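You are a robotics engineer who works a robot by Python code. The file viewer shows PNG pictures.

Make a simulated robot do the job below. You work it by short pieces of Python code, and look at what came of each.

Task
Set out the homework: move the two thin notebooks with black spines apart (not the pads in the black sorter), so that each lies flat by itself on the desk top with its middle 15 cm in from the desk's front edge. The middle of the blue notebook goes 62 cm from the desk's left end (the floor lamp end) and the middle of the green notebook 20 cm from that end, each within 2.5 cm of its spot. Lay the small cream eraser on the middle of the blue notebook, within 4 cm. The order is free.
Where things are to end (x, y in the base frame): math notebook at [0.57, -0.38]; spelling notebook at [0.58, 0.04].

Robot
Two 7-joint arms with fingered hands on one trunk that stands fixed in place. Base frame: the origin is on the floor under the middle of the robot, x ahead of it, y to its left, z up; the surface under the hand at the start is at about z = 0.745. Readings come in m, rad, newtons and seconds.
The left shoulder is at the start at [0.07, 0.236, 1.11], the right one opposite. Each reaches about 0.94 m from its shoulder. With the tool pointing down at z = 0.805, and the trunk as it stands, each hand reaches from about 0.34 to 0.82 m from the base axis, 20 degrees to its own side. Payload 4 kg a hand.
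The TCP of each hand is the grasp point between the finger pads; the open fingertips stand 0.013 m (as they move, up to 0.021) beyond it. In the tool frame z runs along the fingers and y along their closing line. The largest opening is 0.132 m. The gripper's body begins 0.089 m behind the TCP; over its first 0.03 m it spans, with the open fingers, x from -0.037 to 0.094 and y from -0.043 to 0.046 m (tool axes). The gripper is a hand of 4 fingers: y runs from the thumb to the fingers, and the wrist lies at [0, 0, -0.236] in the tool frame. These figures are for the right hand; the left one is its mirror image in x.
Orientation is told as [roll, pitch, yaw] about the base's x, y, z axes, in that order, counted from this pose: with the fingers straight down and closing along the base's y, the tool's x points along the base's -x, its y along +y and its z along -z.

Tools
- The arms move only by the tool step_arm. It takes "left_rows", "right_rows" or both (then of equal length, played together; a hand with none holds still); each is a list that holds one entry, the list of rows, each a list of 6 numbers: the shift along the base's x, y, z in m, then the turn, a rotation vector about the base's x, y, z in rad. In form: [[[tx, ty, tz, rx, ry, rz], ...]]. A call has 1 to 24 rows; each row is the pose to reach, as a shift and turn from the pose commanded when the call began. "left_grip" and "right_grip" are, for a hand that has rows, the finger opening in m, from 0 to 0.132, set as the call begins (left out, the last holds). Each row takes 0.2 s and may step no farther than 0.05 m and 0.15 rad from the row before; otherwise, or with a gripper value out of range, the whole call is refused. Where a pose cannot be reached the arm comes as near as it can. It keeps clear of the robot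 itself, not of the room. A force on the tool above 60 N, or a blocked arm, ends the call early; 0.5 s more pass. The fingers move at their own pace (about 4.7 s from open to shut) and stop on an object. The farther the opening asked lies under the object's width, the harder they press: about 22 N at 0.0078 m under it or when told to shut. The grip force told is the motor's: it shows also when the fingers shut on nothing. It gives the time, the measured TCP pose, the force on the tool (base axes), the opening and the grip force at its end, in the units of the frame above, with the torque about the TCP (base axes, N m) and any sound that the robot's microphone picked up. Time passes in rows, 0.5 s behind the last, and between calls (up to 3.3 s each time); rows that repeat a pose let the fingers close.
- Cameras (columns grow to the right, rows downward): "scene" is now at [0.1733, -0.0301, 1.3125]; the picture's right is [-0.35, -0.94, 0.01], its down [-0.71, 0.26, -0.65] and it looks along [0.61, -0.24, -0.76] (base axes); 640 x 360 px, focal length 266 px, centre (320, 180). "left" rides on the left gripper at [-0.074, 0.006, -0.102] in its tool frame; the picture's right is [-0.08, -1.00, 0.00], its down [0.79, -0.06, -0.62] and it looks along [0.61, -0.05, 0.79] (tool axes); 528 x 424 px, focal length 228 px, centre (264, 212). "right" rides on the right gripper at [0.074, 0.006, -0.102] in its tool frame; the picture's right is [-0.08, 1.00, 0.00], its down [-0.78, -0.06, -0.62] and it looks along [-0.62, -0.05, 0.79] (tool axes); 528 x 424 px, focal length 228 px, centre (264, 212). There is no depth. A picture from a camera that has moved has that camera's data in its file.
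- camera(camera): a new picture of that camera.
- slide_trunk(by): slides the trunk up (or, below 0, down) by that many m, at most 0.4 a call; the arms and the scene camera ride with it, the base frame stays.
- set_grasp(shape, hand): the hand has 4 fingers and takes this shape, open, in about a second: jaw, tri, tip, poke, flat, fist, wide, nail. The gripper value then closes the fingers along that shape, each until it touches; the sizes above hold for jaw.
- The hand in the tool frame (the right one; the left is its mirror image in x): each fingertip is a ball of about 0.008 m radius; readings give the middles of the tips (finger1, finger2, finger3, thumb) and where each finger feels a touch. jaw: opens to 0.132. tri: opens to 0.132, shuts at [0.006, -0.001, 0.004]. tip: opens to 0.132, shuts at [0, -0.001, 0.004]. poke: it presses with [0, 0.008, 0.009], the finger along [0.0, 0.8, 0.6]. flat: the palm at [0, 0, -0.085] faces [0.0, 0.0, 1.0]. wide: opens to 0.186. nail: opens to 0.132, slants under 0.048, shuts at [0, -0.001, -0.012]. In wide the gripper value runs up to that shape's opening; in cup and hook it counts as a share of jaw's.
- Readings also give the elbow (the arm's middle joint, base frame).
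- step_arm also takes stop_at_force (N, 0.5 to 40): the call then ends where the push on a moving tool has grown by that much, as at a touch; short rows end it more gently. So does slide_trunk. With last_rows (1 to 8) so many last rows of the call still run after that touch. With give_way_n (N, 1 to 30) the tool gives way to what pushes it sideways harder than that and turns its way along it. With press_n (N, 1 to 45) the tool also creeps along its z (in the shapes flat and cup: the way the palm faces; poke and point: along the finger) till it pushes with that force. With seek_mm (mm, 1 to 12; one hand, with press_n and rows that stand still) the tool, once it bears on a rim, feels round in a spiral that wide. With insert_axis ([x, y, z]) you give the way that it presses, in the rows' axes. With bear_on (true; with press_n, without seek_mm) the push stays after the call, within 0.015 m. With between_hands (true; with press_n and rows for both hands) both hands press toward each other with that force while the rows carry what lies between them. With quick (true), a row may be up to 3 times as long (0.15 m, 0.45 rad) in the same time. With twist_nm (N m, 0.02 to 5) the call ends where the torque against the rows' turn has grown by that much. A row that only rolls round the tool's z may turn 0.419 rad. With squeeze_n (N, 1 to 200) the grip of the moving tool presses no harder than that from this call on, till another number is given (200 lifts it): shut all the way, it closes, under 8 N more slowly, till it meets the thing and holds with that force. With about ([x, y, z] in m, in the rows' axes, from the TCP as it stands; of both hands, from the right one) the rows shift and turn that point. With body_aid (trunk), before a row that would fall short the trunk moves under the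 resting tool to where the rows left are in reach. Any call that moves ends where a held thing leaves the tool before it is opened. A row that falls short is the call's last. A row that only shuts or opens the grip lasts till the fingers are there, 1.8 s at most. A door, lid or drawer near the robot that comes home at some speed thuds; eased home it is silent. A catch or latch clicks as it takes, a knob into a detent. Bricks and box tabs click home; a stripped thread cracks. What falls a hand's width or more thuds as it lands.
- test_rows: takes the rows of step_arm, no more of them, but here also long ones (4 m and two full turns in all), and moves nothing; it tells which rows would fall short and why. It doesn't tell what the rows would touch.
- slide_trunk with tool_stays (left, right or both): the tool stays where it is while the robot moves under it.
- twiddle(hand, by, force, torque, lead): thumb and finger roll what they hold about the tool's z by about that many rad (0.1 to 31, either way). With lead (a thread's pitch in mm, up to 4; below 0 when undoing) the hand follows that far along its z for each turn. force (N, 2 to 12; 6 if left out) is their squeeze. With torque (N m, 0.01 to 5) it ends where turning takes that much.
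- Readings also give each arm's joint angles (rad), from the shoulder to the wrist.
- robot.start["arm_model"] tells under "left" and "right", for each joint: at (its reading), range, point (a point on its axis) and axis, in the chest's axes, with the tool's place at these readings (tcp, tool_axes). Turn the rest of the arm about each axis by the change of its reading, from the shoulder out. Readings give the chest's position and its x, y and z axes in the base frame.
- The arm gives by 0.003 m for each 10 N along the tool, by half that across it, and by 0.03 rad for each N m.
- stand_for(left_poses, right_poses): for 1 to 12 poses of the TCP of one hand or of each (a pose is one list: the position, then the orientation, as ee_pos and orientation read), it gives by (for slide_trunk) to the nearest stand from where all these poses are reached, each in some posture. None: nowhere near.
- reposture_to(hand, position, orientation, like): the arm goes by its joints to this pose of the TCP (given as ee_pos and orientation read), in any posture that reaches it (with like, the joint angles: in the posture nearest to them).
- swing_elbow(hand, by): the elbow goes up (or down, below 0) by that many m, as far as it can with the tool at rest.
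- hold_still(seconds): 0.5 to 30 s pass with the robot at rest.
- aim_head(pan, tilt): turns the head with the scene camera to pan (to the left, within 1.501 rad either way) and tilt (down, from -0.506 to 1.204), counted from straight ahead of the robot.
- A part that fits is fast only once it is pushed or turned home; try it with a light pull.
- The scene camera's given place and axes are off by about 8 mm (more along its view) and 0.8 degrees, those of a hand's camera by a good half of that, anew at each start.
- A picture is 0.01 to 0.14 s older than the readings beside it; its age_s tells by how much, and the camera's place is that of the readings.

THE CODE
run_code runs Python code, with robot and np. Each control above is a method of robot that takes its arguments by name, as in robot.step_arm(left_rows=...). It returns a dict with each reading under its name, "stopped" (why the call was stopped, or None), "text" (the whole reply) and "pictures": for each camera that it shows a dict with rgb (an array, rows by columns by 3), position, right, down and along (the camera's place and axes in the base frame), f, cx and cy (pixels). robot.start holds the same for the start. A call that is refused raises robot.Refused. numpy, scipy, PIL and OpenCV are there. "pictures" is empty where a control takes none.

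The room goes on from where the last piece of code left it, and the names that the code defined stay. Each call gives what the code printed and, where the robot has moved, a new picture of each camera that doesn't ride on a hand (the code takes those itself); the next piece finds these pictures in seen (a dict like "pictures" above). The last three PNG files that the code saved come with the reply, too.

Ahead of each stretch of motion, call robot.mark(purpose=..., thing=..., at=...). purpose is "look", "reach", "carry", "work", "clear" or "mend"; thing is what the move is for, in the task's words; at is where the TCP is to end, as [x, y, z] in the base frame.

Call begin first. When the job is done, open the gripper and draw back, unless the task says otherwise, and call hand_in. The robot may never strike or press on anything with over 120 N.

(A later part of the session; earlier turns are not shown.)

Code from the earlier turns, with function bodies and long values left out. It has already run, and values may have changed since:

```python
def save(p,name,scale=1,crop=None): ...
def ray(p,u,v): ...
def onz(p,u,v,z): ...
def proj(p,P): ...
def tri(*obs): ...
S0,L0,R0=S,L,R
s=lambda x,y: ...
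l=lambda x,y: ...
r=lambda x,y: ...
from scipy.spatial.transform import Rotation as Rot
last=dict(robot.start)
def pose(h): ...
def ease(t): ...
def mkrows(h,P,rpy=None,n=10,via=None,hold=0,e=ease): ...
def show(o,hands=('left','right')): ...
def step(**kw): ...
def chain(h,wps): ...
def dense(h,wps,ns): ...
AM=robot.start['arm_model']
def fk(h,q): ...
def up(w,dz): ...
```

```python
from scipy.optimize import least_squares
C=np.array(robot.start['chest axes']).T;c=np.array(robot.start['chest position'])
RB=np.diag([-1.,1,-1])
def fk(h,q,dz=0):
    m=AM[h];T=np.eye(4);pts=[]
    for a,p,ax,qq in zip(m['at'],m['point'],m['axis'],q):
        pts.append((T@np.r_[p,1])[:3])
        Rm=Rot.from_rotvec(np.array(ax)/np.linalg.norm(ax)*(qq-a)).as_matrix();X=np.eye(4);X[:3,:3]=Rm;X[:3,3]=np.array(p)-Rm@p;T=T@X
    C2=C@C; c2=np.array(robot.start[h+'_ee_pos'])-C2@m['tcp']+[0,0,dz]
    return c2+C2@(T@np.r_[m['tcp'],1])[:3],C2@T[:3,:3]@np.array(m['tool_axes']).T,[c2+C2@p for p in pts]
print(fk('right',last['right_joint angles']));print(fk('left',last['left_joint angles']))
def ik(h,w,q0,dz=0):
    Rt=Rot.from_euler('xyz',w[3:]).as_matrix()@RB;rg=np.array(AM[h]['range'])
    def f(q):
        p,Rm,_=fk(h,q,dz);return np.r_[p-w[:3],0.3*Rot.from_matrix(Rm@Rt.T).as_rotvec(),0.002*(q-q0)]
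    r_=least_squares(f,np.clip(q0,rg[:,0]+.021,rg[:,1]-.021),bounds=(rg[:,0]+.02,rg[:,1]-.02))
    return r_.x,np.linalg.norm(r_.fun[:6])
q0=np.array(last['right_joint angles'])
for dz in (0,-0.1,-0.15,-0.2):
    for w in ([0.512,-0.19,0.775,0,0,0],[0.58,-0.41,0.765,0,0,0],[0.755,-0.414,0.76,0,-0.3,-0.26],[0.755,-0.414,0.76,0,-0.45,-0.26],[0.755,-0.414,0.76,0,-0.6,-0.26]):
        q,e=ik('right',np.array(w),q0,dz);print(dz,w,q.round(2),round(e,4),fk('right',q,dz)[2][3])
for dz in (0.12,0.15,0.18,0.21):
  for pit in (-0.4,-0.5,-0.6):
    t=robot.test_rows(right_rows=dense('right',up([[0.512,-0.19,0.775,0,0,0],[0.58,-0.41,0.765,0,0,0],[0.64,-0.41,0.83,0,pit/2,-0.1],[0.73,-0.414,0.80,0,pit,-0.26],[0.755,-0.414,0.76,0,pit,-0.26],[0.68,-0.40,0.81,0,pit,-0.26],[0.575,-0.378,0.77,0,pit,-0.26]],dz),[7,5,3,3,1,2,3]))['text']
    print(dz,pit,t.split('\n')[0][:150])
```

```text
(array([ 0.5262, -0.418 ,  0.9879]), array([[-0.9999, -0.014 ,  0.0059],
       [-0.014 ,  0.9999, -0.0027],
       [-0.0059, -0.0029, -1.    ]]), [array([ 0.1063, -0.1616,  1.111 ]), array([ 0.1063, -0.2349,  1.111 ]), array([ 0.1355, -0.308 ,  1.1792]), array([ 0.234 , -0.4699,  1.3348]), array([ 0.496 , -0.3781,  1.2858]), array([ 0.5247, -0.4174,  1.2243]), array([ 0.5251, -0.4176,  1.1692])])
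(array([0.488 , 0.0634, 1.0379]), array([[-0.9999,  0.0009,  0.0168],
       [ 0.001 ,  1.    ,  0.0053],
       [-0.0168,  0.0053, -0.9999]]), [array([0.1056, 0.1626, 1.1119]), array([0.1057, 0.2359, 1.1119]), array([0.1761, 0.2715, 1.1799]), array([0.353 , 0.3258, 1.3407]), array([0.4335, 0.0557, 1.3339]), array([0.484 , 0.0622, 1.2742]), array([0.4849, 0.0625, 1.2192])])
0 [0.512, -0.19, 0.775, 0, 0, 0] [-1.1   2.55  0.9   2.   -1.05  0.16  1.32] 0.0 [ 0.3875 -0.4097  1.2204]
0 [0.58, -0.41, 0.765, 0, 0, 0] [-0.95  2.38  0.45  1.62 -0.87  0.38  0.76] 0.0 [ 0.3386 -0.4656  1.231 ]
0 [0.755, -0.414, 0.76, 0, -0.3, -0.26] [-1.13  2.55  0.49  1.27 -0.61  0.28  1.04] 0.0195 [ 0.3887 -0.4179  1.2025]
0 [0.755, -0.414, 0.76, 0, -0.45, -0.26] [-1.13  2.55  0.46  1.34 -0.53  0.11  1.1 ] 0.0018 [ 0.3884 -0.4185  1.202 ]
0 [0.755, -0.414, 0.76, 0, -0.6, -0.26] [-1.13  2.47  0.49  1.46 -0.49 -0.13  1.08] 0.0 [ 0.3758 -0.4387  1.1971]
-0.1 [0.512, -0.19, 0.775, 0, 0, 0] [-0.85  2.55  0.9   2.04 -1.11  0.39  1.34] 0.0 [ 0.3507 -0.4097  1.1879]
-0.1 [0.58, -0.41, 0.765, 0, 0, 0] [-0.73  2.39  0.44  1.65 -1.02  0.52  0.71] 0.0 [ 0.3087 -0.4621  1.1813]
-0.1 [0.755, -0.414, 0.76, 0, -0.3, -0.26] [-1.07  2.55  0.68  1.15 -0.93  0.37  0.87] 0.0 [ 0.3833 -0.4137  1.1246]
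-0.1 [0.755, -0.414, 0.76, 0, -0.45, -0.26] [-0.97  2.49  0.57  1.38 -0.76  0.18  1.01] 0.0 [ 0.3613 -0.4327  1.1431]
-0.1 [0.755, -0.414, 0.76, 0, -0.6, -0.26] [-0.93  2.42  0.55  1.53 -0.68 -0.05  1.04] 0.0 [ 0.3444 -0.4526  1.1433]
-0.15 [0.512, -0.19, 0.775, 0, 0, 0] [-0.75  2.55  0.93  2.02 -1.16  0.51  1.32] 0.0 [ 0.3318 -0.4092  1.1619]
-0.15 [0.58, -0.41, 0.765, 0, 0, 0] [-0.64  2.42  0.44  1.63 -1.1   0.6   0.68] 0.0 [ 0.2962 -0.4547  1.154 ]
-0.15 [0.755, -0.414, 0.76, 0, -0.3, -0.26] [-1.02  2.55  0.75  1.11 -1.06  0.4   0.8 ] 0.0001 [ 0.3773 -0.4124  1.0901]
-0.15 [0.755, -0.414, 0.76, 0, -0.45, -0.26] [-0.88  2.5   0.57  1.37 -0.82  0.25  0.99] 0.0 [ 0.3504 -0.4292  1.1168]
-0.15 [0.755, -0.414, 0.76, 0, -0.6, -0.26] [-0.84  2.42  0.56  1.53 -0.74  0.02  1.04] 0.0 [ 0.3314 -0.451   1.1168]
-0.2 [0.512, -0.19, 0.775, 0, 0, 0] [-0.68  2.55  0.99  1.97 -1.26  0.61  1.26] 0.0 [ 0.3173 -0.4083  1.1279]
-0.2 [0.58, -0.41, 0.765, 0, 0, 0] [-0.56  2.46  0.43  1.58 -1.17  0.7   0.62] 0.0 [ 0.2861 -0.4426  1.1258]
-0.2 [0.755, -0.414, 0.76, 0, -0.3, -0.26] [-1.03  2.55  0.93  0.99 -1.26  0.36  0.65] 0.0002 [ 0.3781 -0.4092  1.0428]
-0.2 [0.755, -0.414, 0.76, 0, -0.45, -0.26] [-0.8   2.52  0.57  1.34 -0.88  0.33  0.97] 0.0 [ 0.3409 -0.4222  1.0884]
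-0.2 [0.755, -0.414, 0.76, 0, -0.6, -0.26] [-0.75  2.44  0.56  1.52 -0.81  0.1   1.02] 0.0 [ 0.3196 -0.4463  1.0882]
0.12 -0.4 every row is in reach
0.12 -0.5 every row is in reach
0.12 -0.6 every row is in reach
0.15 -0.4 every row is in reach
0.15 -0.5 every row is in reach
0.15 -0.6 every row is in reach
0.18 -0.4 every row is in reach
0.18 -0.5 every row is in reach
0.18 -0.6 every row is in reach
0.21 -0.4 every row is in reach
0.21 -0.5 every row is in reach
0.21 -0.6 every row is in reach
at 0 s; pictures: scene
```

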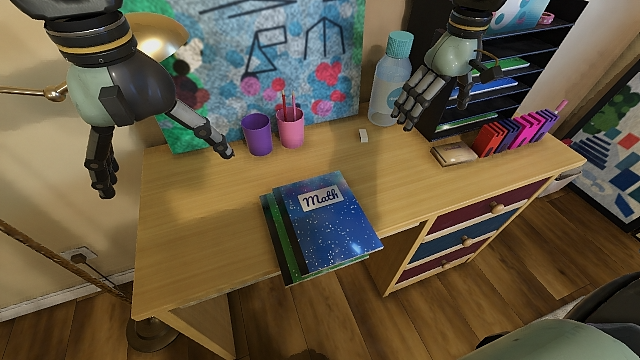

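```python
robot.mark(purpose='reach',thing='blue notebook (right hand) and green notebook (left hand)',at=[0.512,-0.19,0.78])
o=robot.slide_trunk(by=-0.12);last.update(o);show(o)
lr=mkrows('left',[0.533,-0.060,0.79],[-0.15,0,0],20,via=[[0.525,-0.045,0.88]])
rr=mkrows('right',[0.512,-0.19,0.805],[0,0,0],20,via=[[0.514,-0.22,0.865]])
t=robot.test_rows(left_rows=lr,right_rows=rr)['text'];print(t)
if t.startswith('every'):
    step(left_rows=lr,right_rows=rr,left_grip=0.0,right_grip=0.06)
    L=robot.camera(camera='left')['pictures']['left'];R=robot.camera(camera='right')['pictures']['right']
    save(L,'l.png',2);save(R,'r.png',2)
```

```text
t 2.0 stopped: None
  left_ee_pos [0.4889, 0.0648, 0.9179]
  left_orientation [0.006, -0.021, -0.001]
  left_contact_force [-0.2, 0.9, 0.5]
  left_ft_torque [0.03, -0.01, -0.02]
  left_opening 0.132
  left_grip_force 0.1
  left_shape jaw
  left_fingertips [[-0.0236, 0.074, 0.0051], [0.0, 0.0736, 0.0055], [0.0229, 0.0734, 0.0047], [-0.0003, -0.0766, 0.004]]
  left_joint angles [2.37, 0.347, -1.798, 1.822, -1.449, 0.686, -1.71]
  left_elbow [0.3067, 0.324, 1.2289]
  right_ee_pos [0.5265, -0.4161, 0.8678]
  right_orientation [-0.002, -0.007, 0.022]
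  right_contact_force [-0.4, -0.7, 0.2]
  right_ft_torque [0.0, -0.03, 0.03]
  right_opening 0.132
  right_grip_force 0.0
  right_shape jaw
  right_fingertips [[0.0238, 0.0742, 0.0044], [0.0001, 0.0746, 0.0058], [-0.0227, 0.0735, 0.0046], [0.0003, -0.075, 0.0035]]
  right_joint angles [-0.387, 2.372, 0.394, 1.752, -1.244, 0.665, 0.609]
  right_elbow [0.1941, -0.4688, 1.2154]
  chest position [0.033, 0.0002, 0.993]
every row is in reach
left fingertips at the last pose, as now bent (base frame): [[0.553, 0.011, 0.773], [0.53, 0.011, 0.773], [0.507, 0.011, 0.773], [0.53, -0.137, 0.797]]
right fingertips at the last pose, as now bent (base frame): [[0.487, -0.117, 0.8], [0.51, -0.117, 0.8], [0.533, -0.117, 0.8], [0.509, -0.266, 0.801]]
t 7.2 stopped: None
  left_ee_pos [0.5296, -0.0605, 0.7882]
  left_orientation [-0.148, 0.0, 0.004]
  left_contact_force [-0.1, -1.1, -0.1]
  left_ft_torque [0.0, -0.03, 0.05]
  left_opening 0.0
  left_grip_force 0.0
  left_shape jaw
  left_fingertips [[-0.0232, 0.0036, 0.0059], [-0.0005, 0.0036, 0.006], [0.023, 0.004, 0.006], [-0.0004, -0.0127, 0.0029]]
  left_joint angles [2.135, 0.113, -1.937, 1.653, -1.058, 0.499, -1.529]
  left_elbow [0.3749, 0.244, 1.1666]
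  right_ee_pos [0.5097, -0.1886, 0.8038]
  right_orientation [0.002, -0.001, -0.004]
  right_contact_force [0.3, -0.9, -0.1]
  right_ft_torque [0.0, 0.0, 0.0]
  right_opening 0.0595
  right_grip_force 0.0
  right_shape jaw
  right_fingertips [[0.0225, 0.0365, 0.0039], [0.0004, 0.0371, 0.0056], [-0.0225, 0.0373, 0.0058], [-0.0002, -0.0393, 0.0044]]
  right_joint angles [-0.836, 2.506, 1.045, 2.0, -1.271, 0.468, 1.292]
  right_elbow [0.2999, -0.4197, 1.1791]
  left joints allow a turn about the tool's z of [1.745, -4.712]
  right joints allow a turn about the tool's z of [1.745, -4.189]
  chest position [0.0337, 0.0002, 0.9936]
at 7 s; pictures: scene, l.png, r.png
```

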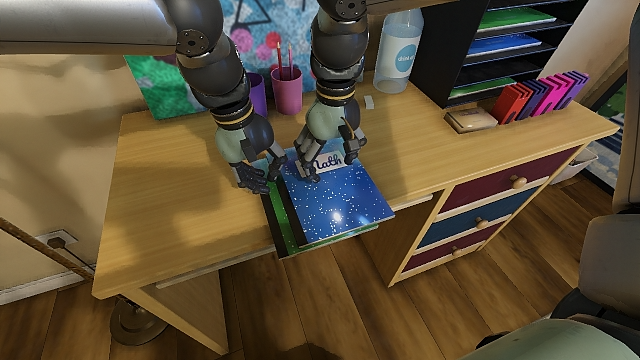

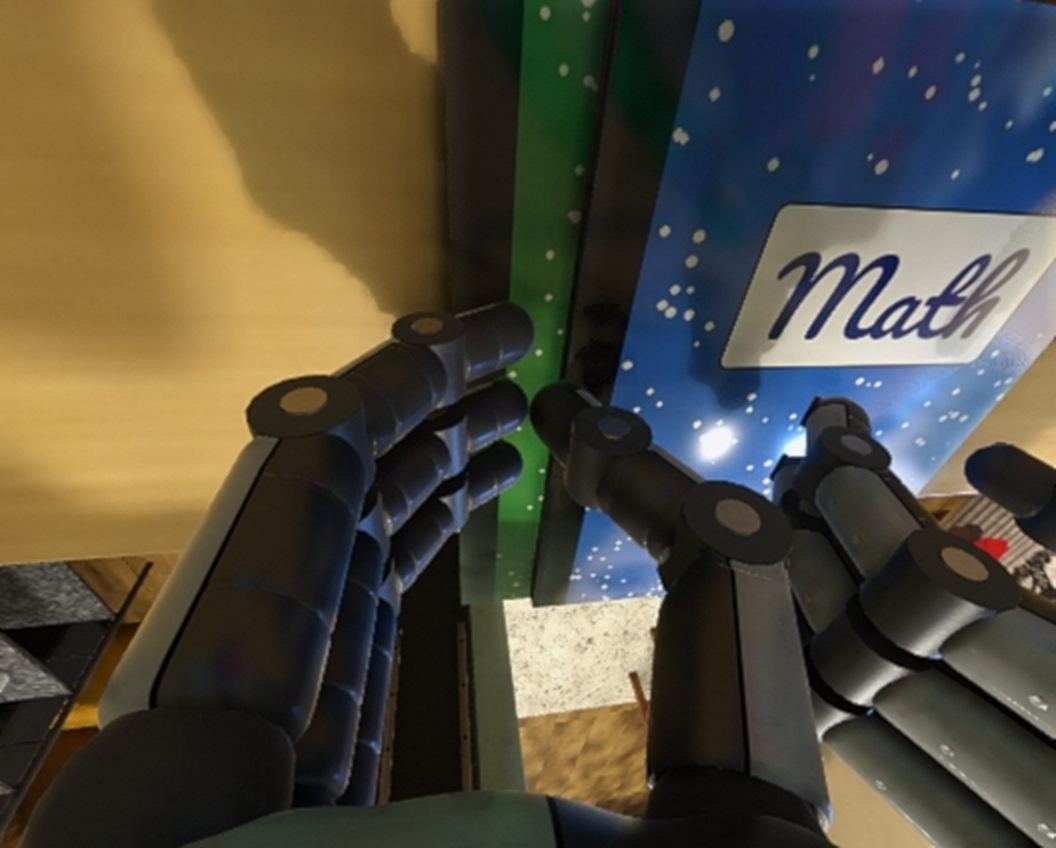

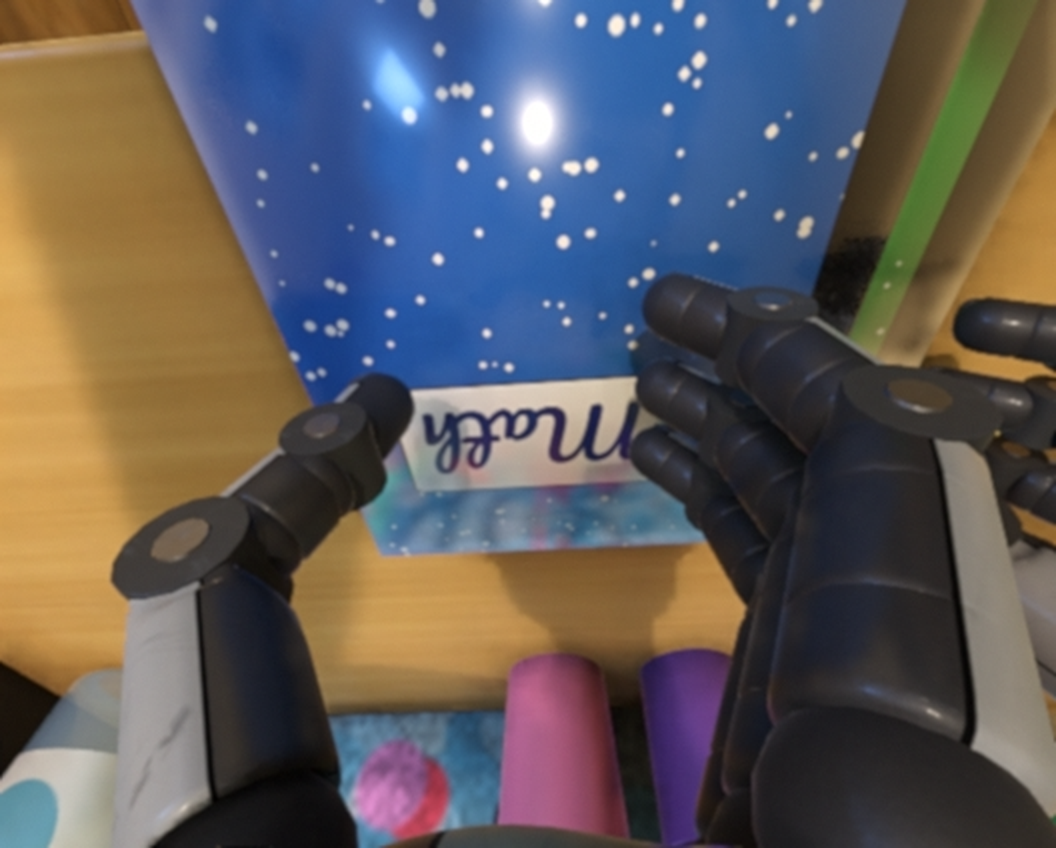

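```python
L1,R1,S1=L,R,seen['scene']
l1=lambda x,y:(L1,x/2,y/2)
r1=lambda x,y:(R1,x/2,y/2)
print('label TL',tri(l1(783,203),l(600,162)))
print('label BL',tri(l1(718,368),l(510,395)))
print('label BR',tri(l1(972,364),r1(393,390)),tri(l1(972,364),l(868,425)))
print('label TR',tri(r1(419,492),r(793,235)),tri(r1(419,492),l(992,198)))
print('bFR',tri(r1(383,556),r(660,378)))
print('star',tri(l1(665,231),l(463,191)),tri(l1(665,231),r(1277,175)))
for n,o,z in [('g left',l1(440,50),.753),('g left',l1(450,290),.753),('gNL',l1(463,604),.753),('b left bottom',l1(610,20),.753),('b left bottom',l1(570,300),.753),('b left top',l1(620,20),.761),('bNL',l1(534,606),.761),('bFR',r1(383,556),.761),('b right',r1(132,0),.761),('edge',r1(0,45),.745),('edge',l1(0,565),.745),('edge',l1(940,495),.745),('g left',r1(1050,120),.753)]:
    print(n,onz(*o,z))
def tips(h):
    p,Rm=pose(h);return np.array([p+Rm.as_matrix()@RB@np.array(t) for t in last[h+'_fingertips']])
print(tips('left'),[proj(L1,t)*2 for t in tips('left')]);print(tips('right'),[proj(R1,t)*2 for t in tips('right')])
```

```text
label TL (array([ 0.5815, -0.1288,  0.7707]), [array([ 1.7, -0.8]), array([-0.8,  0.5])])
label BL (array([ 0.5298, -0.1297,  0.769 ]), [array([ 0.9, -0. ]), array([-0.5,  0.1])])
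label BR (array([ 0.5273, -0.2424,  0.7631]), [array([ 2.1, -0.2]), array([ 0.9, -1.3])]) (array([ 0.5293, -0.2377,  0.7658]), [array([ 2. , -0.7]), array([-1.1,  0.6])])
label TR (array([ 0.5803, -0.2448,  0.7664]), [array([0.1, 0.2]), array([-0.1, -0.1])]) (array([ 0.5839, -0.2451,  0.7607]), [array([ 1.9, -1.7]), array([ 2.3, -0.5])])
bFR (array([ 0.6239, -0.2734,  0.7665]), [array([-0.1, -0.1]), array([0. , 0.1])])
star (array([ 0.5736, -0.096 ,  0.7735]), [array([-0.,  0.]), array([-0.,  0.])]) (array([ 0.5723, -0.1053,  0.7568]), [array([ 3.5, -5.4]), array([ 2.2, -2.2])])
g left [ 0.6051 -0.0405  0.753 ]
g left [ 0.5485 -0.0414  0.753 ]
gNL [ 0.3719 -0.0441  0.753 ]
b left bottom [ 0.6137 -0.0794  0.753 ]
b left bottom [ 0.546  -0.0794  0.753 ]
b left top [ 0.6133 -0.0793  0.761 ]
bNL [ 0.3771 -0.0816  0.761 ]
bFR [ 0.6315 -0.2769  0.761 ]
b right [ 0.4177 -0.2761  0.761 ]
edge [ 0.4211 -0.3273  0.745 ]
edge [0.4214 0.1482 0.745 ]
edge [ 0.4278 -0.3194  0.745 ]
g left [ 0.4608 -0.0409  0.753 ]
[[ 0.5528 -0.0577  0.7818]
 [ 0.5301 -0.0578  0.7817]
 [ 0.5066 -0.0575  0.7817]
 [ 0.5301 -0.0735  0.7872]] [array([515.8395, 319.1535]), array([511.0991, 392.3581]), array([505.8888, 453.3939]), array([568.2477, 402.4665])]
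[[ 0.4874 -0.152   0.8   ]
 [ 0.5095 -0.1515  0.7983]
 [ 0.5324 -0.1514  0.7981]
 [ 0.5097 -0.2279  0.7993]] [array([678.8683, 310.4125]), array([669.4579, 381.9942]), array([661.5596, 443.7096]), array([399.7203, 403.1911])]
at 7 s; pictures: none, as the robot has not moved
```

```python
robot.mark(purpose='reach',thing='blue notebook (right hand) and green notebook (left hand)',at=[0.51,-0.189,0.777])
n=12
lr=[[[0,0.007*ease(min(1,(i+1)/4)),0,0,0,0] for i in range(n)]]
rr=[[[0,0,-0.005*ease(min(1,(i+1)/4)),0,0,0] for i in range(n)]]
o=step(left_rows=lr,right_rows=rr,press_n=7,bear_on=True)
print(o['text'][-600:])
print(tips('left'));print(tips('right'))
def cams(sc=2):
    global L,R
    L=robot.camera(camera='left')['pictures']['left'];R=robot.camera(camera='right')['pictures']['right']
    save(L,'l.png',sc);save(R,'r.png',sc)
cams()
```

```text
t 10.0 stopped: None
  left_ee_pos [0.5297, -0.0576, 0.7681]
  left_orientation [-0.146, -0.002, 0.004]
  left_contact_force [0.2, 3.4, 7.3]
  left_mean force [0.08, 1.09, 3.96]
  left_still pressing with 7
  left_ft_torque [0.08, 0.01, 0.01]
  left_opening 0.0
  left_grip_force 3.4
  left_shape jaw
  left_fingertips [[-0.0225, 0.003, 0.0054], [0.0004, 0.0055, 0.0045], [0.0233, 0.002, 0.0047], [-0.0003, -0.0085, 0.0026]]
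  left_touch [None, [-0.0002, 0.0031, 0.0127], None, None]
  left_joint angles [2.1, 0.119, -1.955, 1.665, -1.04, 0.459, -1.529]
  left_elbow [0.3772, 0.2482, 1.1579]
  right_ee_pos [0.5099, -0.1902, 0.7767]
  right_orientation [0.007, -0.003, -0.002]
  right_contact_force [-1.6, -1.9, 8.1]
  right_mean force [-0.28, -0.3, 3.1]
  right_still pressing with 7
  right_ft_torque [0.25, -0.01, 0.03]
  right_opening 0.0592
  right_grip_force 0.1
  right_shape jaw
  right_fingertips [[0.0225, 0.0365, 0.0039], [0.0004, 0.0371, 0.0056], [-0.0225, 0.0373, 0.0058], [-0.0007, -0.0397, 0.003]]
  right_touch [[0.0244, 0.0378, 0.0131], [0.0012, 0.038, 0.0145], [-0.0222, 0.0381, 0.0136], [0.0027, -0.0443, 0.014]]
  right_joint angles [-0.883, 2.505, 1.016, 2.014, -1.223, 0.408, 1.306]
  right_elbow [0.3071, -0.4164, 1.1659]
  left joints allow a turn about the tool's z of [1.745, -4.712]
  right joints allow a turn about the tool's z of [1.745, -4.189]
  chest position [0.0307, 0.0019, 0.9939]
.0058], [-0.0007, -0.0397, 0.003]]
right_touch: [[0.0244, 0.0378, 0.0131], [0.0012, 0.038, 0.0145], [-0.0222, 0.0381, 0.0136], [0.0027, -0.0443, 0.014]]
right_joint angles: [-0.883, 2.505, 1.016, 2.014, -1.223, 0.408, 1.306]
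right_elbow: [0.3071, -0.4164, 1.1659]
left joints allow a turn about the tool's z of: [1.745, -4.712]
right joints allow a turn about the tool's z of: [1.745, -4.189]
trunk travel left (down, up): [-0.47, 0.47]
chest position: [0.0307, 0.0019, 0.9939]
chest axes: [[0.9995, -0.0001, -0.0313], [0.0001, 1.0, -0.0009], [0.0313, 0.0009, 0.9995]]
head pan, tilt: [-0.358, 0.827]
[[ 0.5522 -0.0553  0.7624]
 [ 0.5293 -0.0528  0.7628]
 [ 0.5064 -0.0564  0.7631]
 [ 0.53   -0.0664  0.7668]]
[[ 0.4875 -0.1536  0.773 ]
 [ 0.5096 -0.1531  0.7714]
 [ 0.5325 -0.1529  0.7712]
 [ 0.5105 -0.2299  0.7734]]
at 10 s; pictures: scene, l.png, r.png
```

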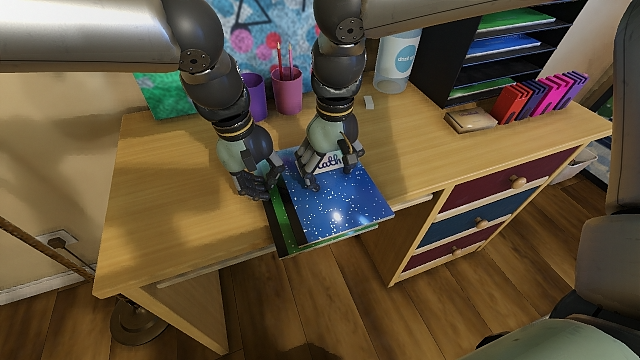

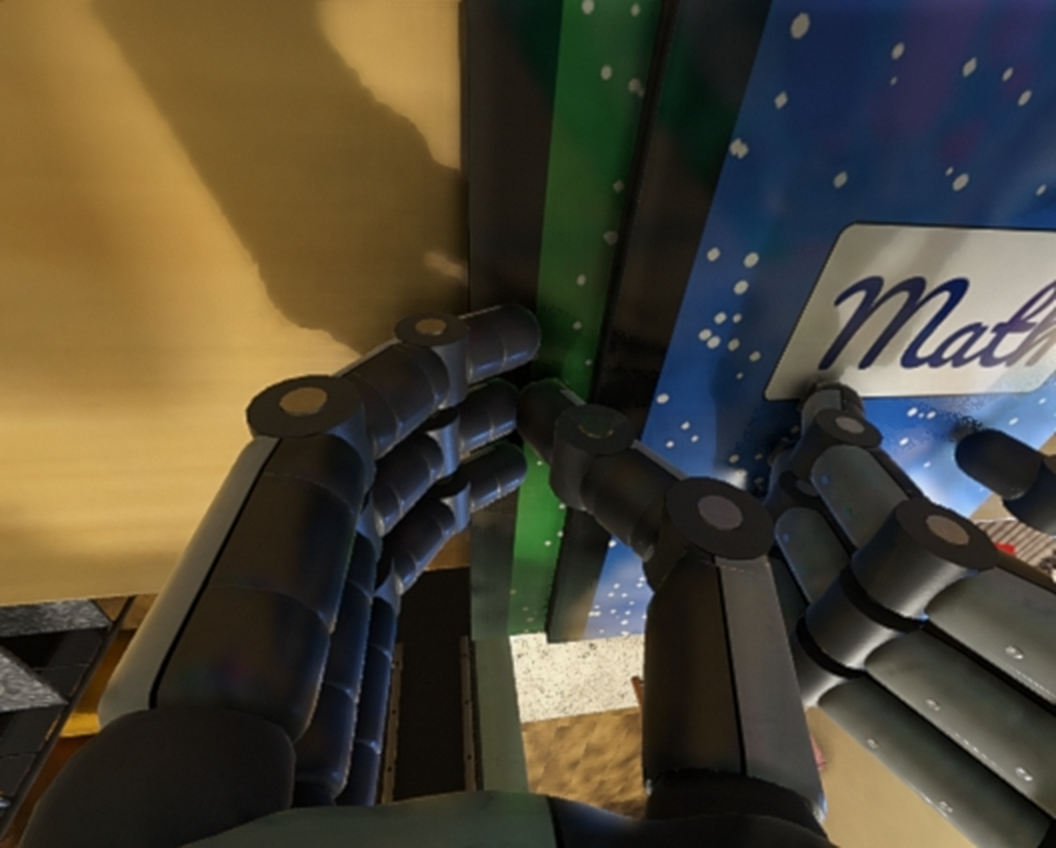

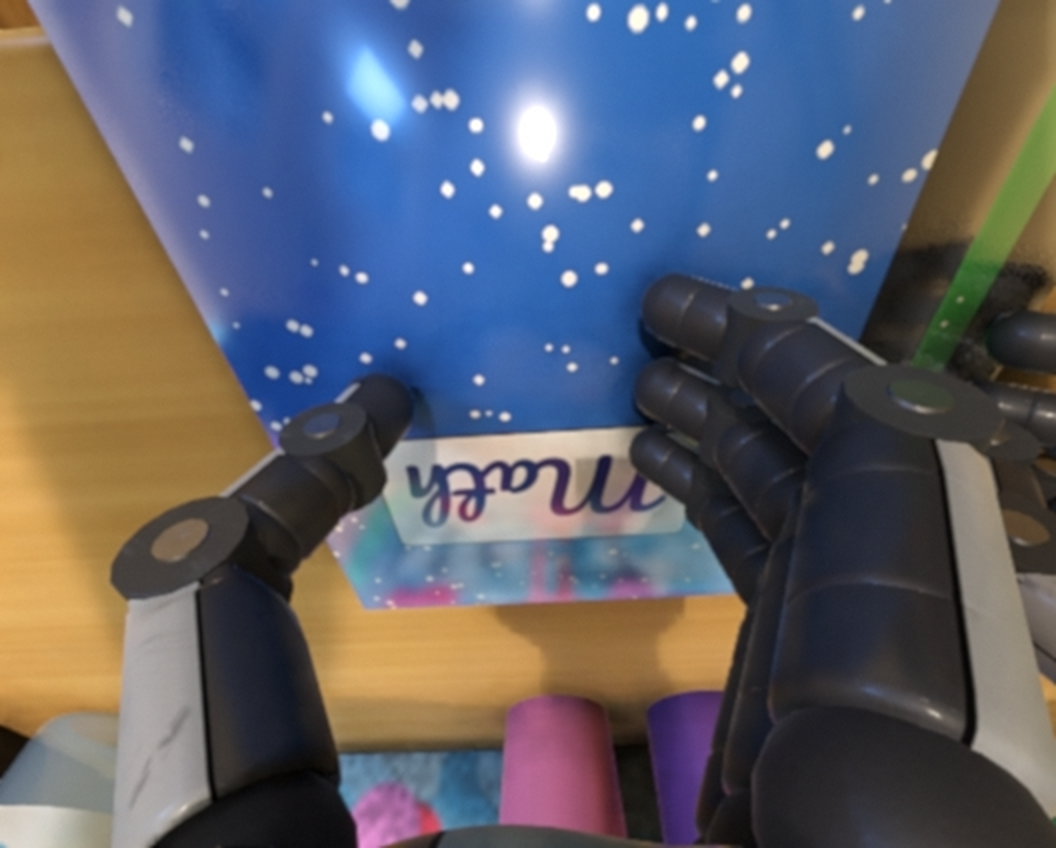

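```python
L2,R2=L,R
robot.mark(purpose='carry',thing='blue notebook',at=[0.579,-0.392,0.768])
def slide(d,n,hold=0,e=ease): 
    rows=[[float(x*e((i+1)/n)) for x in d] for i in range(n)]
    return [rows+[rows[-1]]*hold]
def trap(t,a=0.2):
    v=1/(1-a)
    return v*t*t/(2*a) if t<a else (1-v*(1-t)**2/(2*a) if t>1-a else v*(t-a/2))
o=step(right_rows=slide([0.031,-0.09,0,0,0,0],14,e=trap),press_n=6,bear_on=True)
print(o['left_ee_pos'],o['left_contact_force'],o.get('left_still pressing with'))
cams()
```

```text
t 13.3 stopped: None
  right_ee_pos [0.5396, -0.2775, 0.7777]
  right_orientation [0.011, -0.001, 0.0]
  right_contact_force [-1.2, 0.5, 6.5]
  right_still pressing with 6
  right_ft_torque [0.31, 0.08, 0.0]
  right_opening 0.0599
  right_grip_force 0.1
  right_shape jaw
  right_fingertips [[0.0235, 0.0409, 0.0059], [0.0003, 0.0384, 0.0066], [-0.0235, 0.036, 0.0052], [-0.0002, -0.0393, 0.0052]]
  right_touch [[0.0232, 0.041, 0.0153], [-0.0004, 0.0392, 0.015], None, None]
  right_joint angles [-0.82, 2.384, 0.86, 1.887, -1.236, 0.428, 1.019]
  right_elbow [0.2797, -0.4577, 1.1562]
  right joints allow a turn about the tool's z of [2.094, -4.014]
  chest position [0.0308, 0.0019, 0.9939]
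[0.5297, -0.0573, 0.7676] [-0.1, 1.4, 6.7] 7
at 13 s; pictures: scene, l.png, r.png
```

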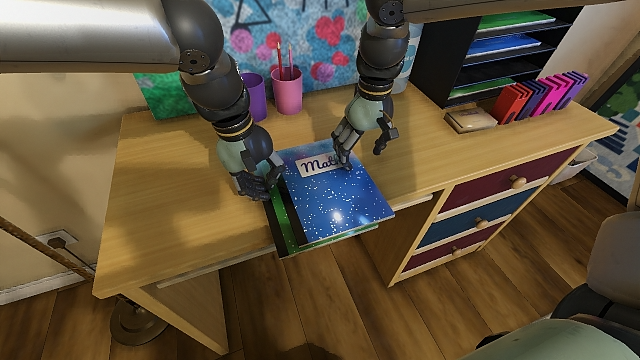

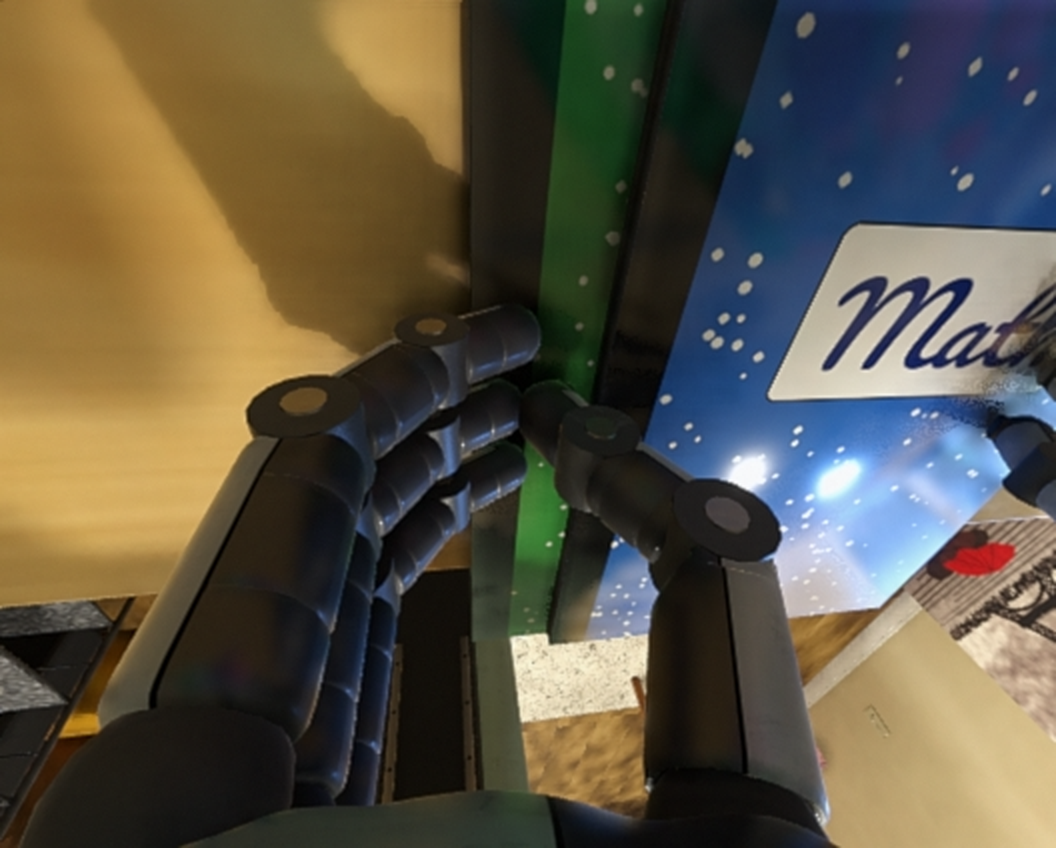

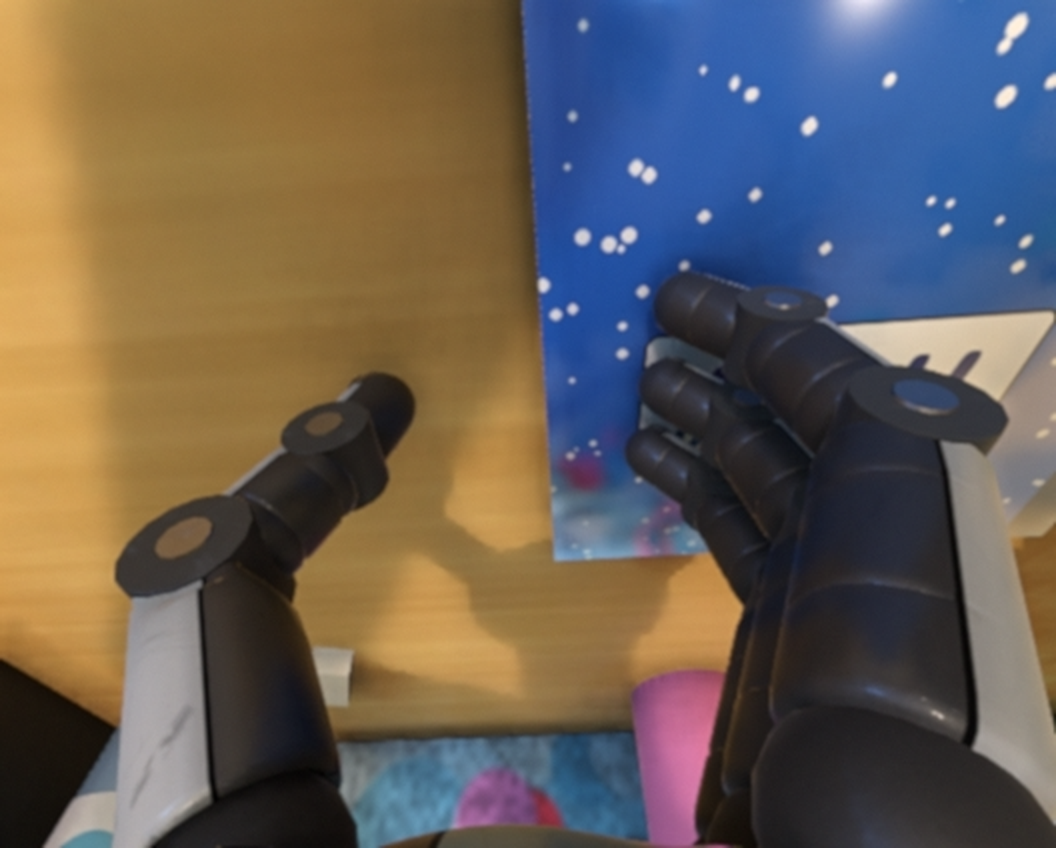

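```python
L3,R3=L,R
zb,zg,zd=0.7633,0.7547,0.746
l3=lambda x,y:(L3,x/2,y/2); r3=lambda x,y:(R3,x/2,y/2); r2=lambda x,y:(R2,x/2,y/2)
for n_,o_,z in [('g left',l3(465,50),zg),('g left',l3(471,290),zg),('gNL',l3(473,640),zg),('b left bottom',l3(663,20),zg),('b left bottom',l3(610,300),zg),('b left top',l3(680,20),zb),('bNL',l3(552,644),zb),('bNR',l3(880,608),zb),('b right',r3(524,10),zb),('b right',r3(538,280),zb),('bFR',r3(555,561),zb),('bFR',r2(364,609),zb),('edge',r2(0,30),zd),('edge',l3(0,606),zd),('edge',l3(450,569),zd),('edge',l3(1000,519),zd)]:
    print(n_,onz(*o_,z))
# finger joints of the open hand in the tool frame (start picture, right camera)
def ontool(p,h,o,u,v,x):
    P=np.array(o[h+'_ee_pos']);Rm=Rot.from_euler('xyz',o[h+'_orientation']).as_matrix()@RB
    a,d=ray(p,u,v);a=Rm.T@(a-P);d=Rm.T@d;return a+d*(x-a[0])/d[0]
for n_,u,v,x in [('th PIP',187,535,.011),('th DIP',210,430,.009),('th tip',255,410,0),('f PIP',955,403,.034),('f DIP',882,299,.032),('f tip',835,298,.023)]:
    print(n_,ontool(R0,'right',robot.start,u/2,v/2,x))
print(robot.test_rows(left_rows=dense('left',[[0.52,-0.03,0.80,-0.1,0,0.1],[0.47,0.12,0.84,0,0,0.8],[0.47,0.12,0.84,0,0,0.8],[0.47,0.12,0.84,0,0,0.8],[0.47,0.12,0.84,0,0,0.8]],[2,8,2,6,2]),
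  right_rows=dense('right',[[0.53,-0.27,0.80,0,0,-0.1],[0.425,-0.105,0.80,0,0,-0.98],[0.425,-0.105,0.768,0,0,-0.98],[0.485,-0.27,0.765,0,0,-1.17],[0.5,-0.315,0.76,0,0,-0.98]],[2,8,2,6,2]))['text'])
q=np.array(last['right_joint angles'])
for w in ([0.425,-0.105,0.768,0,0,-0.98],[0.485,-0.27,0.765,0,0,-1.17]):
    print(ik('right',np.array(w),q,-0.12))
q=np.array(last['left_joint angles'])
for w in ([0.425,-0.105,0.768,0,0,-0.98],[0.5,-0.315,0.76,0,0,-0.98],[0.42,-0.21,0.76,0,0,0.85],[0.5,-0.02,0.76,0,0,0.85]):
    print(ik('left',np.array(w),q,-0.12))
save(seen['scene'],'s.png',7,(235,130,415,275))
```

```text
g left [ 0.6059 -0.0401  0.7547]
g left [ 0.5586 -0.0415  0.7547]
gNL [ 0.3787 -0.0433  0.7547]
b left bottom [ 0.6136 -0.0782  0.7547]
b left bottom [ 0.5567 -0.0788  0.7547]
b left top [ 0.6131 -0.0781  0.7633]
bNL [ 0.3837 -0.0812  0.7633]
bNR [ 0.3836 -0.2683  0.7633]
b right [ 0.459  -0.2732  0.7633]
b right [ 0.511  -0.274   0.7633]
bFR [ 0.6324 -0.2748  0.7633]
bFR [ 0.6293 -0.2769  0.7633]
edge [ 0.4202 -0.2988  0.746 ]
edge [0.4262 0.1364 0.746 ]
edge [ 0.427  -0.0333  0.746 ]
edge [ 0.4329 -0.3272  0.746 ]
th PIP [ 0.011  -0.0652 -0.0472]
th DIP [ 0.009  -0.082  -0.0119]
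th tip [ 0.     -0.0846  0.0091]
f PIP [ 0.034   0.0592 -0.0506]
f DIP [ 0.032   0.0723 -0.0131]
f tip [0.023  0.0768 0.008 ]
right hand would fall short: row 10, 11, 12 (row 10: joint 2, 5 at its end (1 is at the shoulder); short by 0.025 m and 0.105 rad; another posture of the arm reaches the last pose; with body_aid the robot looks for a place from which the rows are in reach)
left fingertips at the last pose, as now bent (base frame): [[0.484, 0.138, 0.833], [0.467, 0.123, 0.833], [0.452, 0.105, 0.833], [0.477, 0.113, 0.835]]
right fingertips at the last pose, as now bent (base frame): [[0.521, -0.277, 0.75], [0.533, -0.297, 0.75], [0.544, -0.317, 0.751], [0.468, -0.339, 0.753]]
(array([-1.1319,  2.5456,  1.4401,  2.2773, -1.3988,  0.3146,  2.6704]), np.float64(0.011274336427236176))
(array([-0.8237,  2.2713,  0.9402,  2.1248, -1.2944,  0.3447,  2.3289]), np.float64(3.262891016068538e-05))
(array([ 2.2602, -0.1176, -1.9308,  1.8171, -0.977 ,  0.5282, -2.1452]), np.float64(1.1315947781262492e-05))
(array([ 1.9073, -0.3814, -1.698 ,  1.1543, -1.2611,  0.3234, -2.5164]), np.float64(0.08150595895182859))
(array([ 1.9647, -0.3814, -1.6674,  1.3582, -1.4088,  0.3759, -0.5365]), np.float64(0.0013234689024120335))
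(array([ 2.0709,  0.1276, -1.8819,  1.7664, -1.2366,  0.4075, -0.6564]), np.float64(2.038475089604579e-05))
at 13 s; pictures: scene, s.png
```

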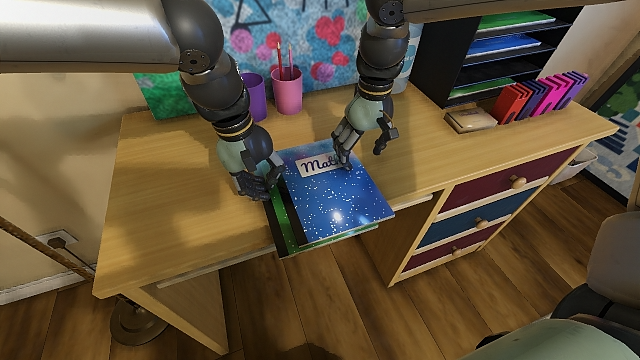

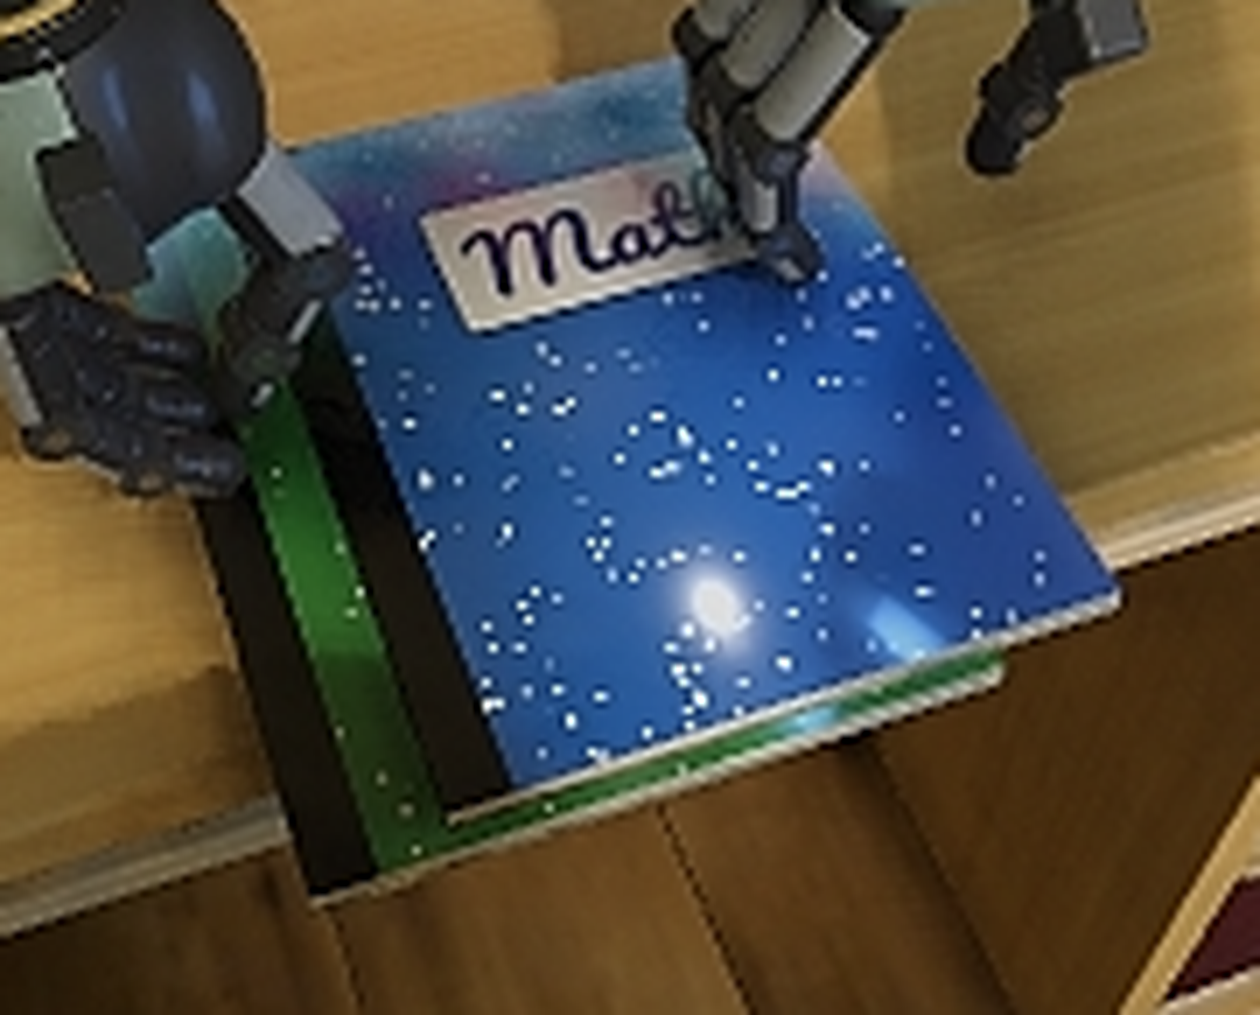

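```python
def ori(yaw,lean,roll=0): # lean: about the closing line, wrist toward the hand's forward side
    return list((Rot.from_euler('z',yaw)*Rot.from_euler('x',roll)*Rot.from_euler('y',lean)).as_euler('xyz'))
for lean in (0.15,0.2,0.25,0.3):
    print(lean,robot.test_rows(left_rows=dense('left',[[0.52,-0.03,0.80,-0.1,0,0.1],[0.46,0.12,0.84,0,0,0.8],[0.46,0.12,0.84,0,0,0.8],[0.46,0.12,0.84,0,0,0.8],[0.46,0.12,0.84,0,0,0.8]],[2,8,2,6,2]),
      right_rows=dense('right',[[0.53,-0.27,0.80,0,0,-0.1],[0.43,-0.105,0.80]+ori(-.98,lean),[0.43,-0.105,0.768]+ori(-.98,lean),[0.485,-0.27,0.765]+ori(-1.17,lean),[0.5,-0.315,0.76]+ori(-.98,lean)],[2,8,2,6,2]))['text'].split('\n')[0])
    q=np.array(last['right_joint angles'])
    for w in ([0.43,-0.105,0.768]+ori(-.98,lean),[0.485,-0.27,0.765]+ori(-1.17,lean)):
        print(ik('right',np.array(w),q,-0.12))
    q=np.array(last['left_joint angles'])
    for w in ([0.42,-0.21,0.76]+ori(.85,lean),[0.5,-0.02,0.76]+ori(.85,lean)):
        print(ik('left',np.array(w),q,-0.12))
```

```text
0.15 every row is in reach
(array([-0.9528,  2.5293,  1.1747,  2.2234, -1.1118,  0.4294,  2.6042]), np.float64(4.015984591418768e-05))
(array([-0.8461,  2.1884,  0.9458,  2.0585, -1.2651,  0.4398,  2.2209]), np.float64(2.853796667704387e-05))
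(array([ 1.972 , -0.2761, -1.713 ,  1.4411, -1.231 ,  0.4593, -0.5031]), np.float64(1.9370470130706496e-05))
(array([ 2.0187,  0.2186, -1.8595,  1.7466, -1.188 ,  0.4676, -0.7251]), np.float64(1.837733095856938e-05))
0.2 every row is in reach
(array([-0.9663,  2.4944,  1.1718,  2.2116, -1.0924,  0.451 ,  2.5724]), np.float64(3.8736097765115085e-05))
(array([-0.8563,  2.1652,  0.9478,  2.0345, -1.2562,  0.4738,  2.187 ]), np.float64(2.731295054286345e-05))
(array([ 1.9469, -0.2403, -1.703 ,  1.4568, -1.208 ,  0.4603, -0.5105]), np.float64(1.9140277159414888e-05))
(array([ 2.    ,  0.246 , -1.8522,  1.7375, -1.1729,  0.4903, -0.7479]), np.float64(1.772271538968834e-05))
0.25 every row is in reach
(array([-0.9813,  2.4612,  1.1696,  2.1987, -1.0739,  0.4739,  2.5412]), np.float64(3.736161190720915e-05))
(array([-0.868 ,  2.1441,  0.95  ,  2.0096, -1.2477,  0.509 ,  2.154 ]), np.float64(2.6153216597283232e-05))
(array([ 1.9214, -0.2057, -1.6933,  1.4707, -1.185 ,  0.4628, -0.5192]), np.float64(1.8901024418802376e-05))
(array([ 1.9807,  0.272 , -1.8448,  1.7271, -1.1585,  0.5142, -0.7706]), np.float64(1.707850242078101e-05))
0.3 every row is in reach
(array([-0.9971,  2.43  ,  1.1675,  2.1848, -1.0556,  0.4983,  2.511 ]), np.float64(3.6050098767107396e-05))
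(array([-0.8811,  2.125 ,  0.9523,  1.9839, -1.2395,  0.5453,  2.122 ]), np.float64(2.5057912040514496e-05))
(array([ 1.8954, -0.1723, -1.6839,  1.4829, -1.1623,  0.4667, -0.5292]), np.float64(1.8647406530369467e-05))
(array([ 1.9607,  0.2964, -1.8374,  1.7156, -1.1446,  0.5392, -0.7931]), np.float64(1.645219327201443e-05))
at 13 s; pictures: scene
```

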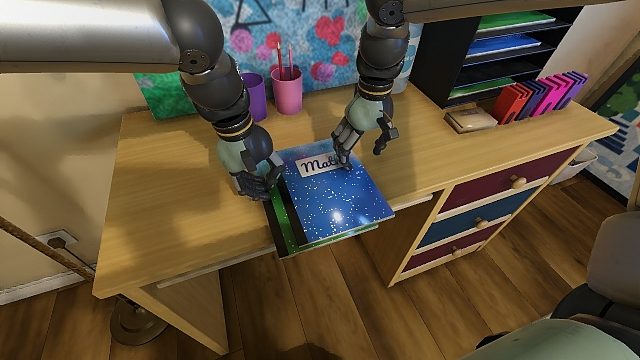

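```python
robot.mark(purpose='mend',thing='blue notebook: take it astride its near left corner',at=[0.43,-0.103,0.77])
LEAN=0.18
lr=mkrows('left',[0.45,0.11,0.83],ori(0.8,0.05),16,via=[[0.53,-0.05,0.84]])
rr=mkrows('right',[0.430,-0.103,0.797],ori(-0.98,LEAN),16,via=[[0.54,-0.277,0.825],[0.45,-0.14,0.81]])
t=robot.test_rows(left_rows=lr,right_rows=rr)['text'];print(t)
if t.startswith('every'):
    step(left_rows=lr,right_rows=rr,left_grip=0.132,right_grip=0.132)
    o=robot.set_grasp(shape='tip',hand='right');last.update(o);show(o,['right'])
    print(tips('right'))
    cams()
```

```text
every row is in reach
left fingertips at the last pose, as now bent (base frame): [[0.464, 0.128, 0.822], [0.446, 0.113, 0.823], [0.432, 0.095, 0.824], [0.457, 0.103, 0.825]]
right fingertips at the last pose, as now bent (base frame): [[0.451, -0.064, 0.791], [0.462, -0.084, 0.787], [0.473, -0.104, 0.784], [0.398, -0.127, 0.79]]
t 17.7 stopped: None
  left_ee_pos [0.4501, 0.1091, 0.8288]
  left_orientation [-0.004, 0.052, 0.797]
  left_contact_force [0.4, -0.4, 0.3]
  left_ft_torque [-0.01, -0.02, -0.03]
  left_opening 0.1319
  left_grip_force 0.1
  left_shape jaw
  left_fingertips [[-0.0229, 0.0742, 0.0058], [0.0, 0.0738, 0.0044], [0.0233, 0.0742, 0.005], [-0.0001, -0.0762, 0.0024]]
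  left_joint angles [2.334, 0.531, -1.953, 2.128, -1.201, 0.565, -0.759]
  left_elbow [0.3057, 0.3853, 1.202]
  right_ee_pos [0.4303, -0.1064, 0.7923]
  right_orientation [-0.015, 0.176, -0.988]
  right_contact_force [-0.5, 0.5, -0.5]
  right_ft_torque [0.03, -0.02, 0.0]
  right_opening 0.1314
  right_grip_force 0.1
  right_shape jaw
  right_fingertips [[0.0229, 0.0745, 0.005], [0.0001, 0.0742, 0.0054], [-0.0224, 0.0739, 0.0042], [-0.0002, -0.0755, 0.0037]]
  right_joint angles [-0.932, 2.508, 1.211, 2.183, -1.15, 0.513, 2.569]
  right_elbow [0.314, -0.4188, 1.1574]
  left joints allow a turn about the tool's z of [2.269, -3.84]
  right joints allow a turn about the tool's z of [0.524, -5.411]
  chest position [0.0307, 0.0011, 0.9945]
t 18.6 stopped: None
  right_ee_pos [0.4303, -0.1064, 0.7923]
  right_orientation [-0.015, 0.176, -0.988]
  right_contact_force [-0.2, -0.7, -0.4]
  right_ft_torque [0.01, -0.02, -0.02]
  right_opening 0.1311
  right_grip_force 0.0
  right_shape tip
  right_fingertips [[0.0227, 0.1006, -0.0115], [0.0001, 0.0742, 0.0054], [-0.0221, 0.0988, -0.0089], [-0.0001, -0.0754, 0.0043]]
  right_joint angles [-0.932, 2.508, 1.211, 2.183, -1.15, 0.513, 2.569]
  right_elbow [0.3149, -0.4171, 1.161]
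  chest position [0.0308, 0.0012, 0.9945]
[[ 0.5031 -0.0337  0.8061]
 [ 0.4915 -0.0646  0.7859]
 [ 0.5256 -0.0712  0.7957]
 [ 0.367  -0.1475  0.7892]]
at 19 s; pictures: scene, l.png, r.png
```

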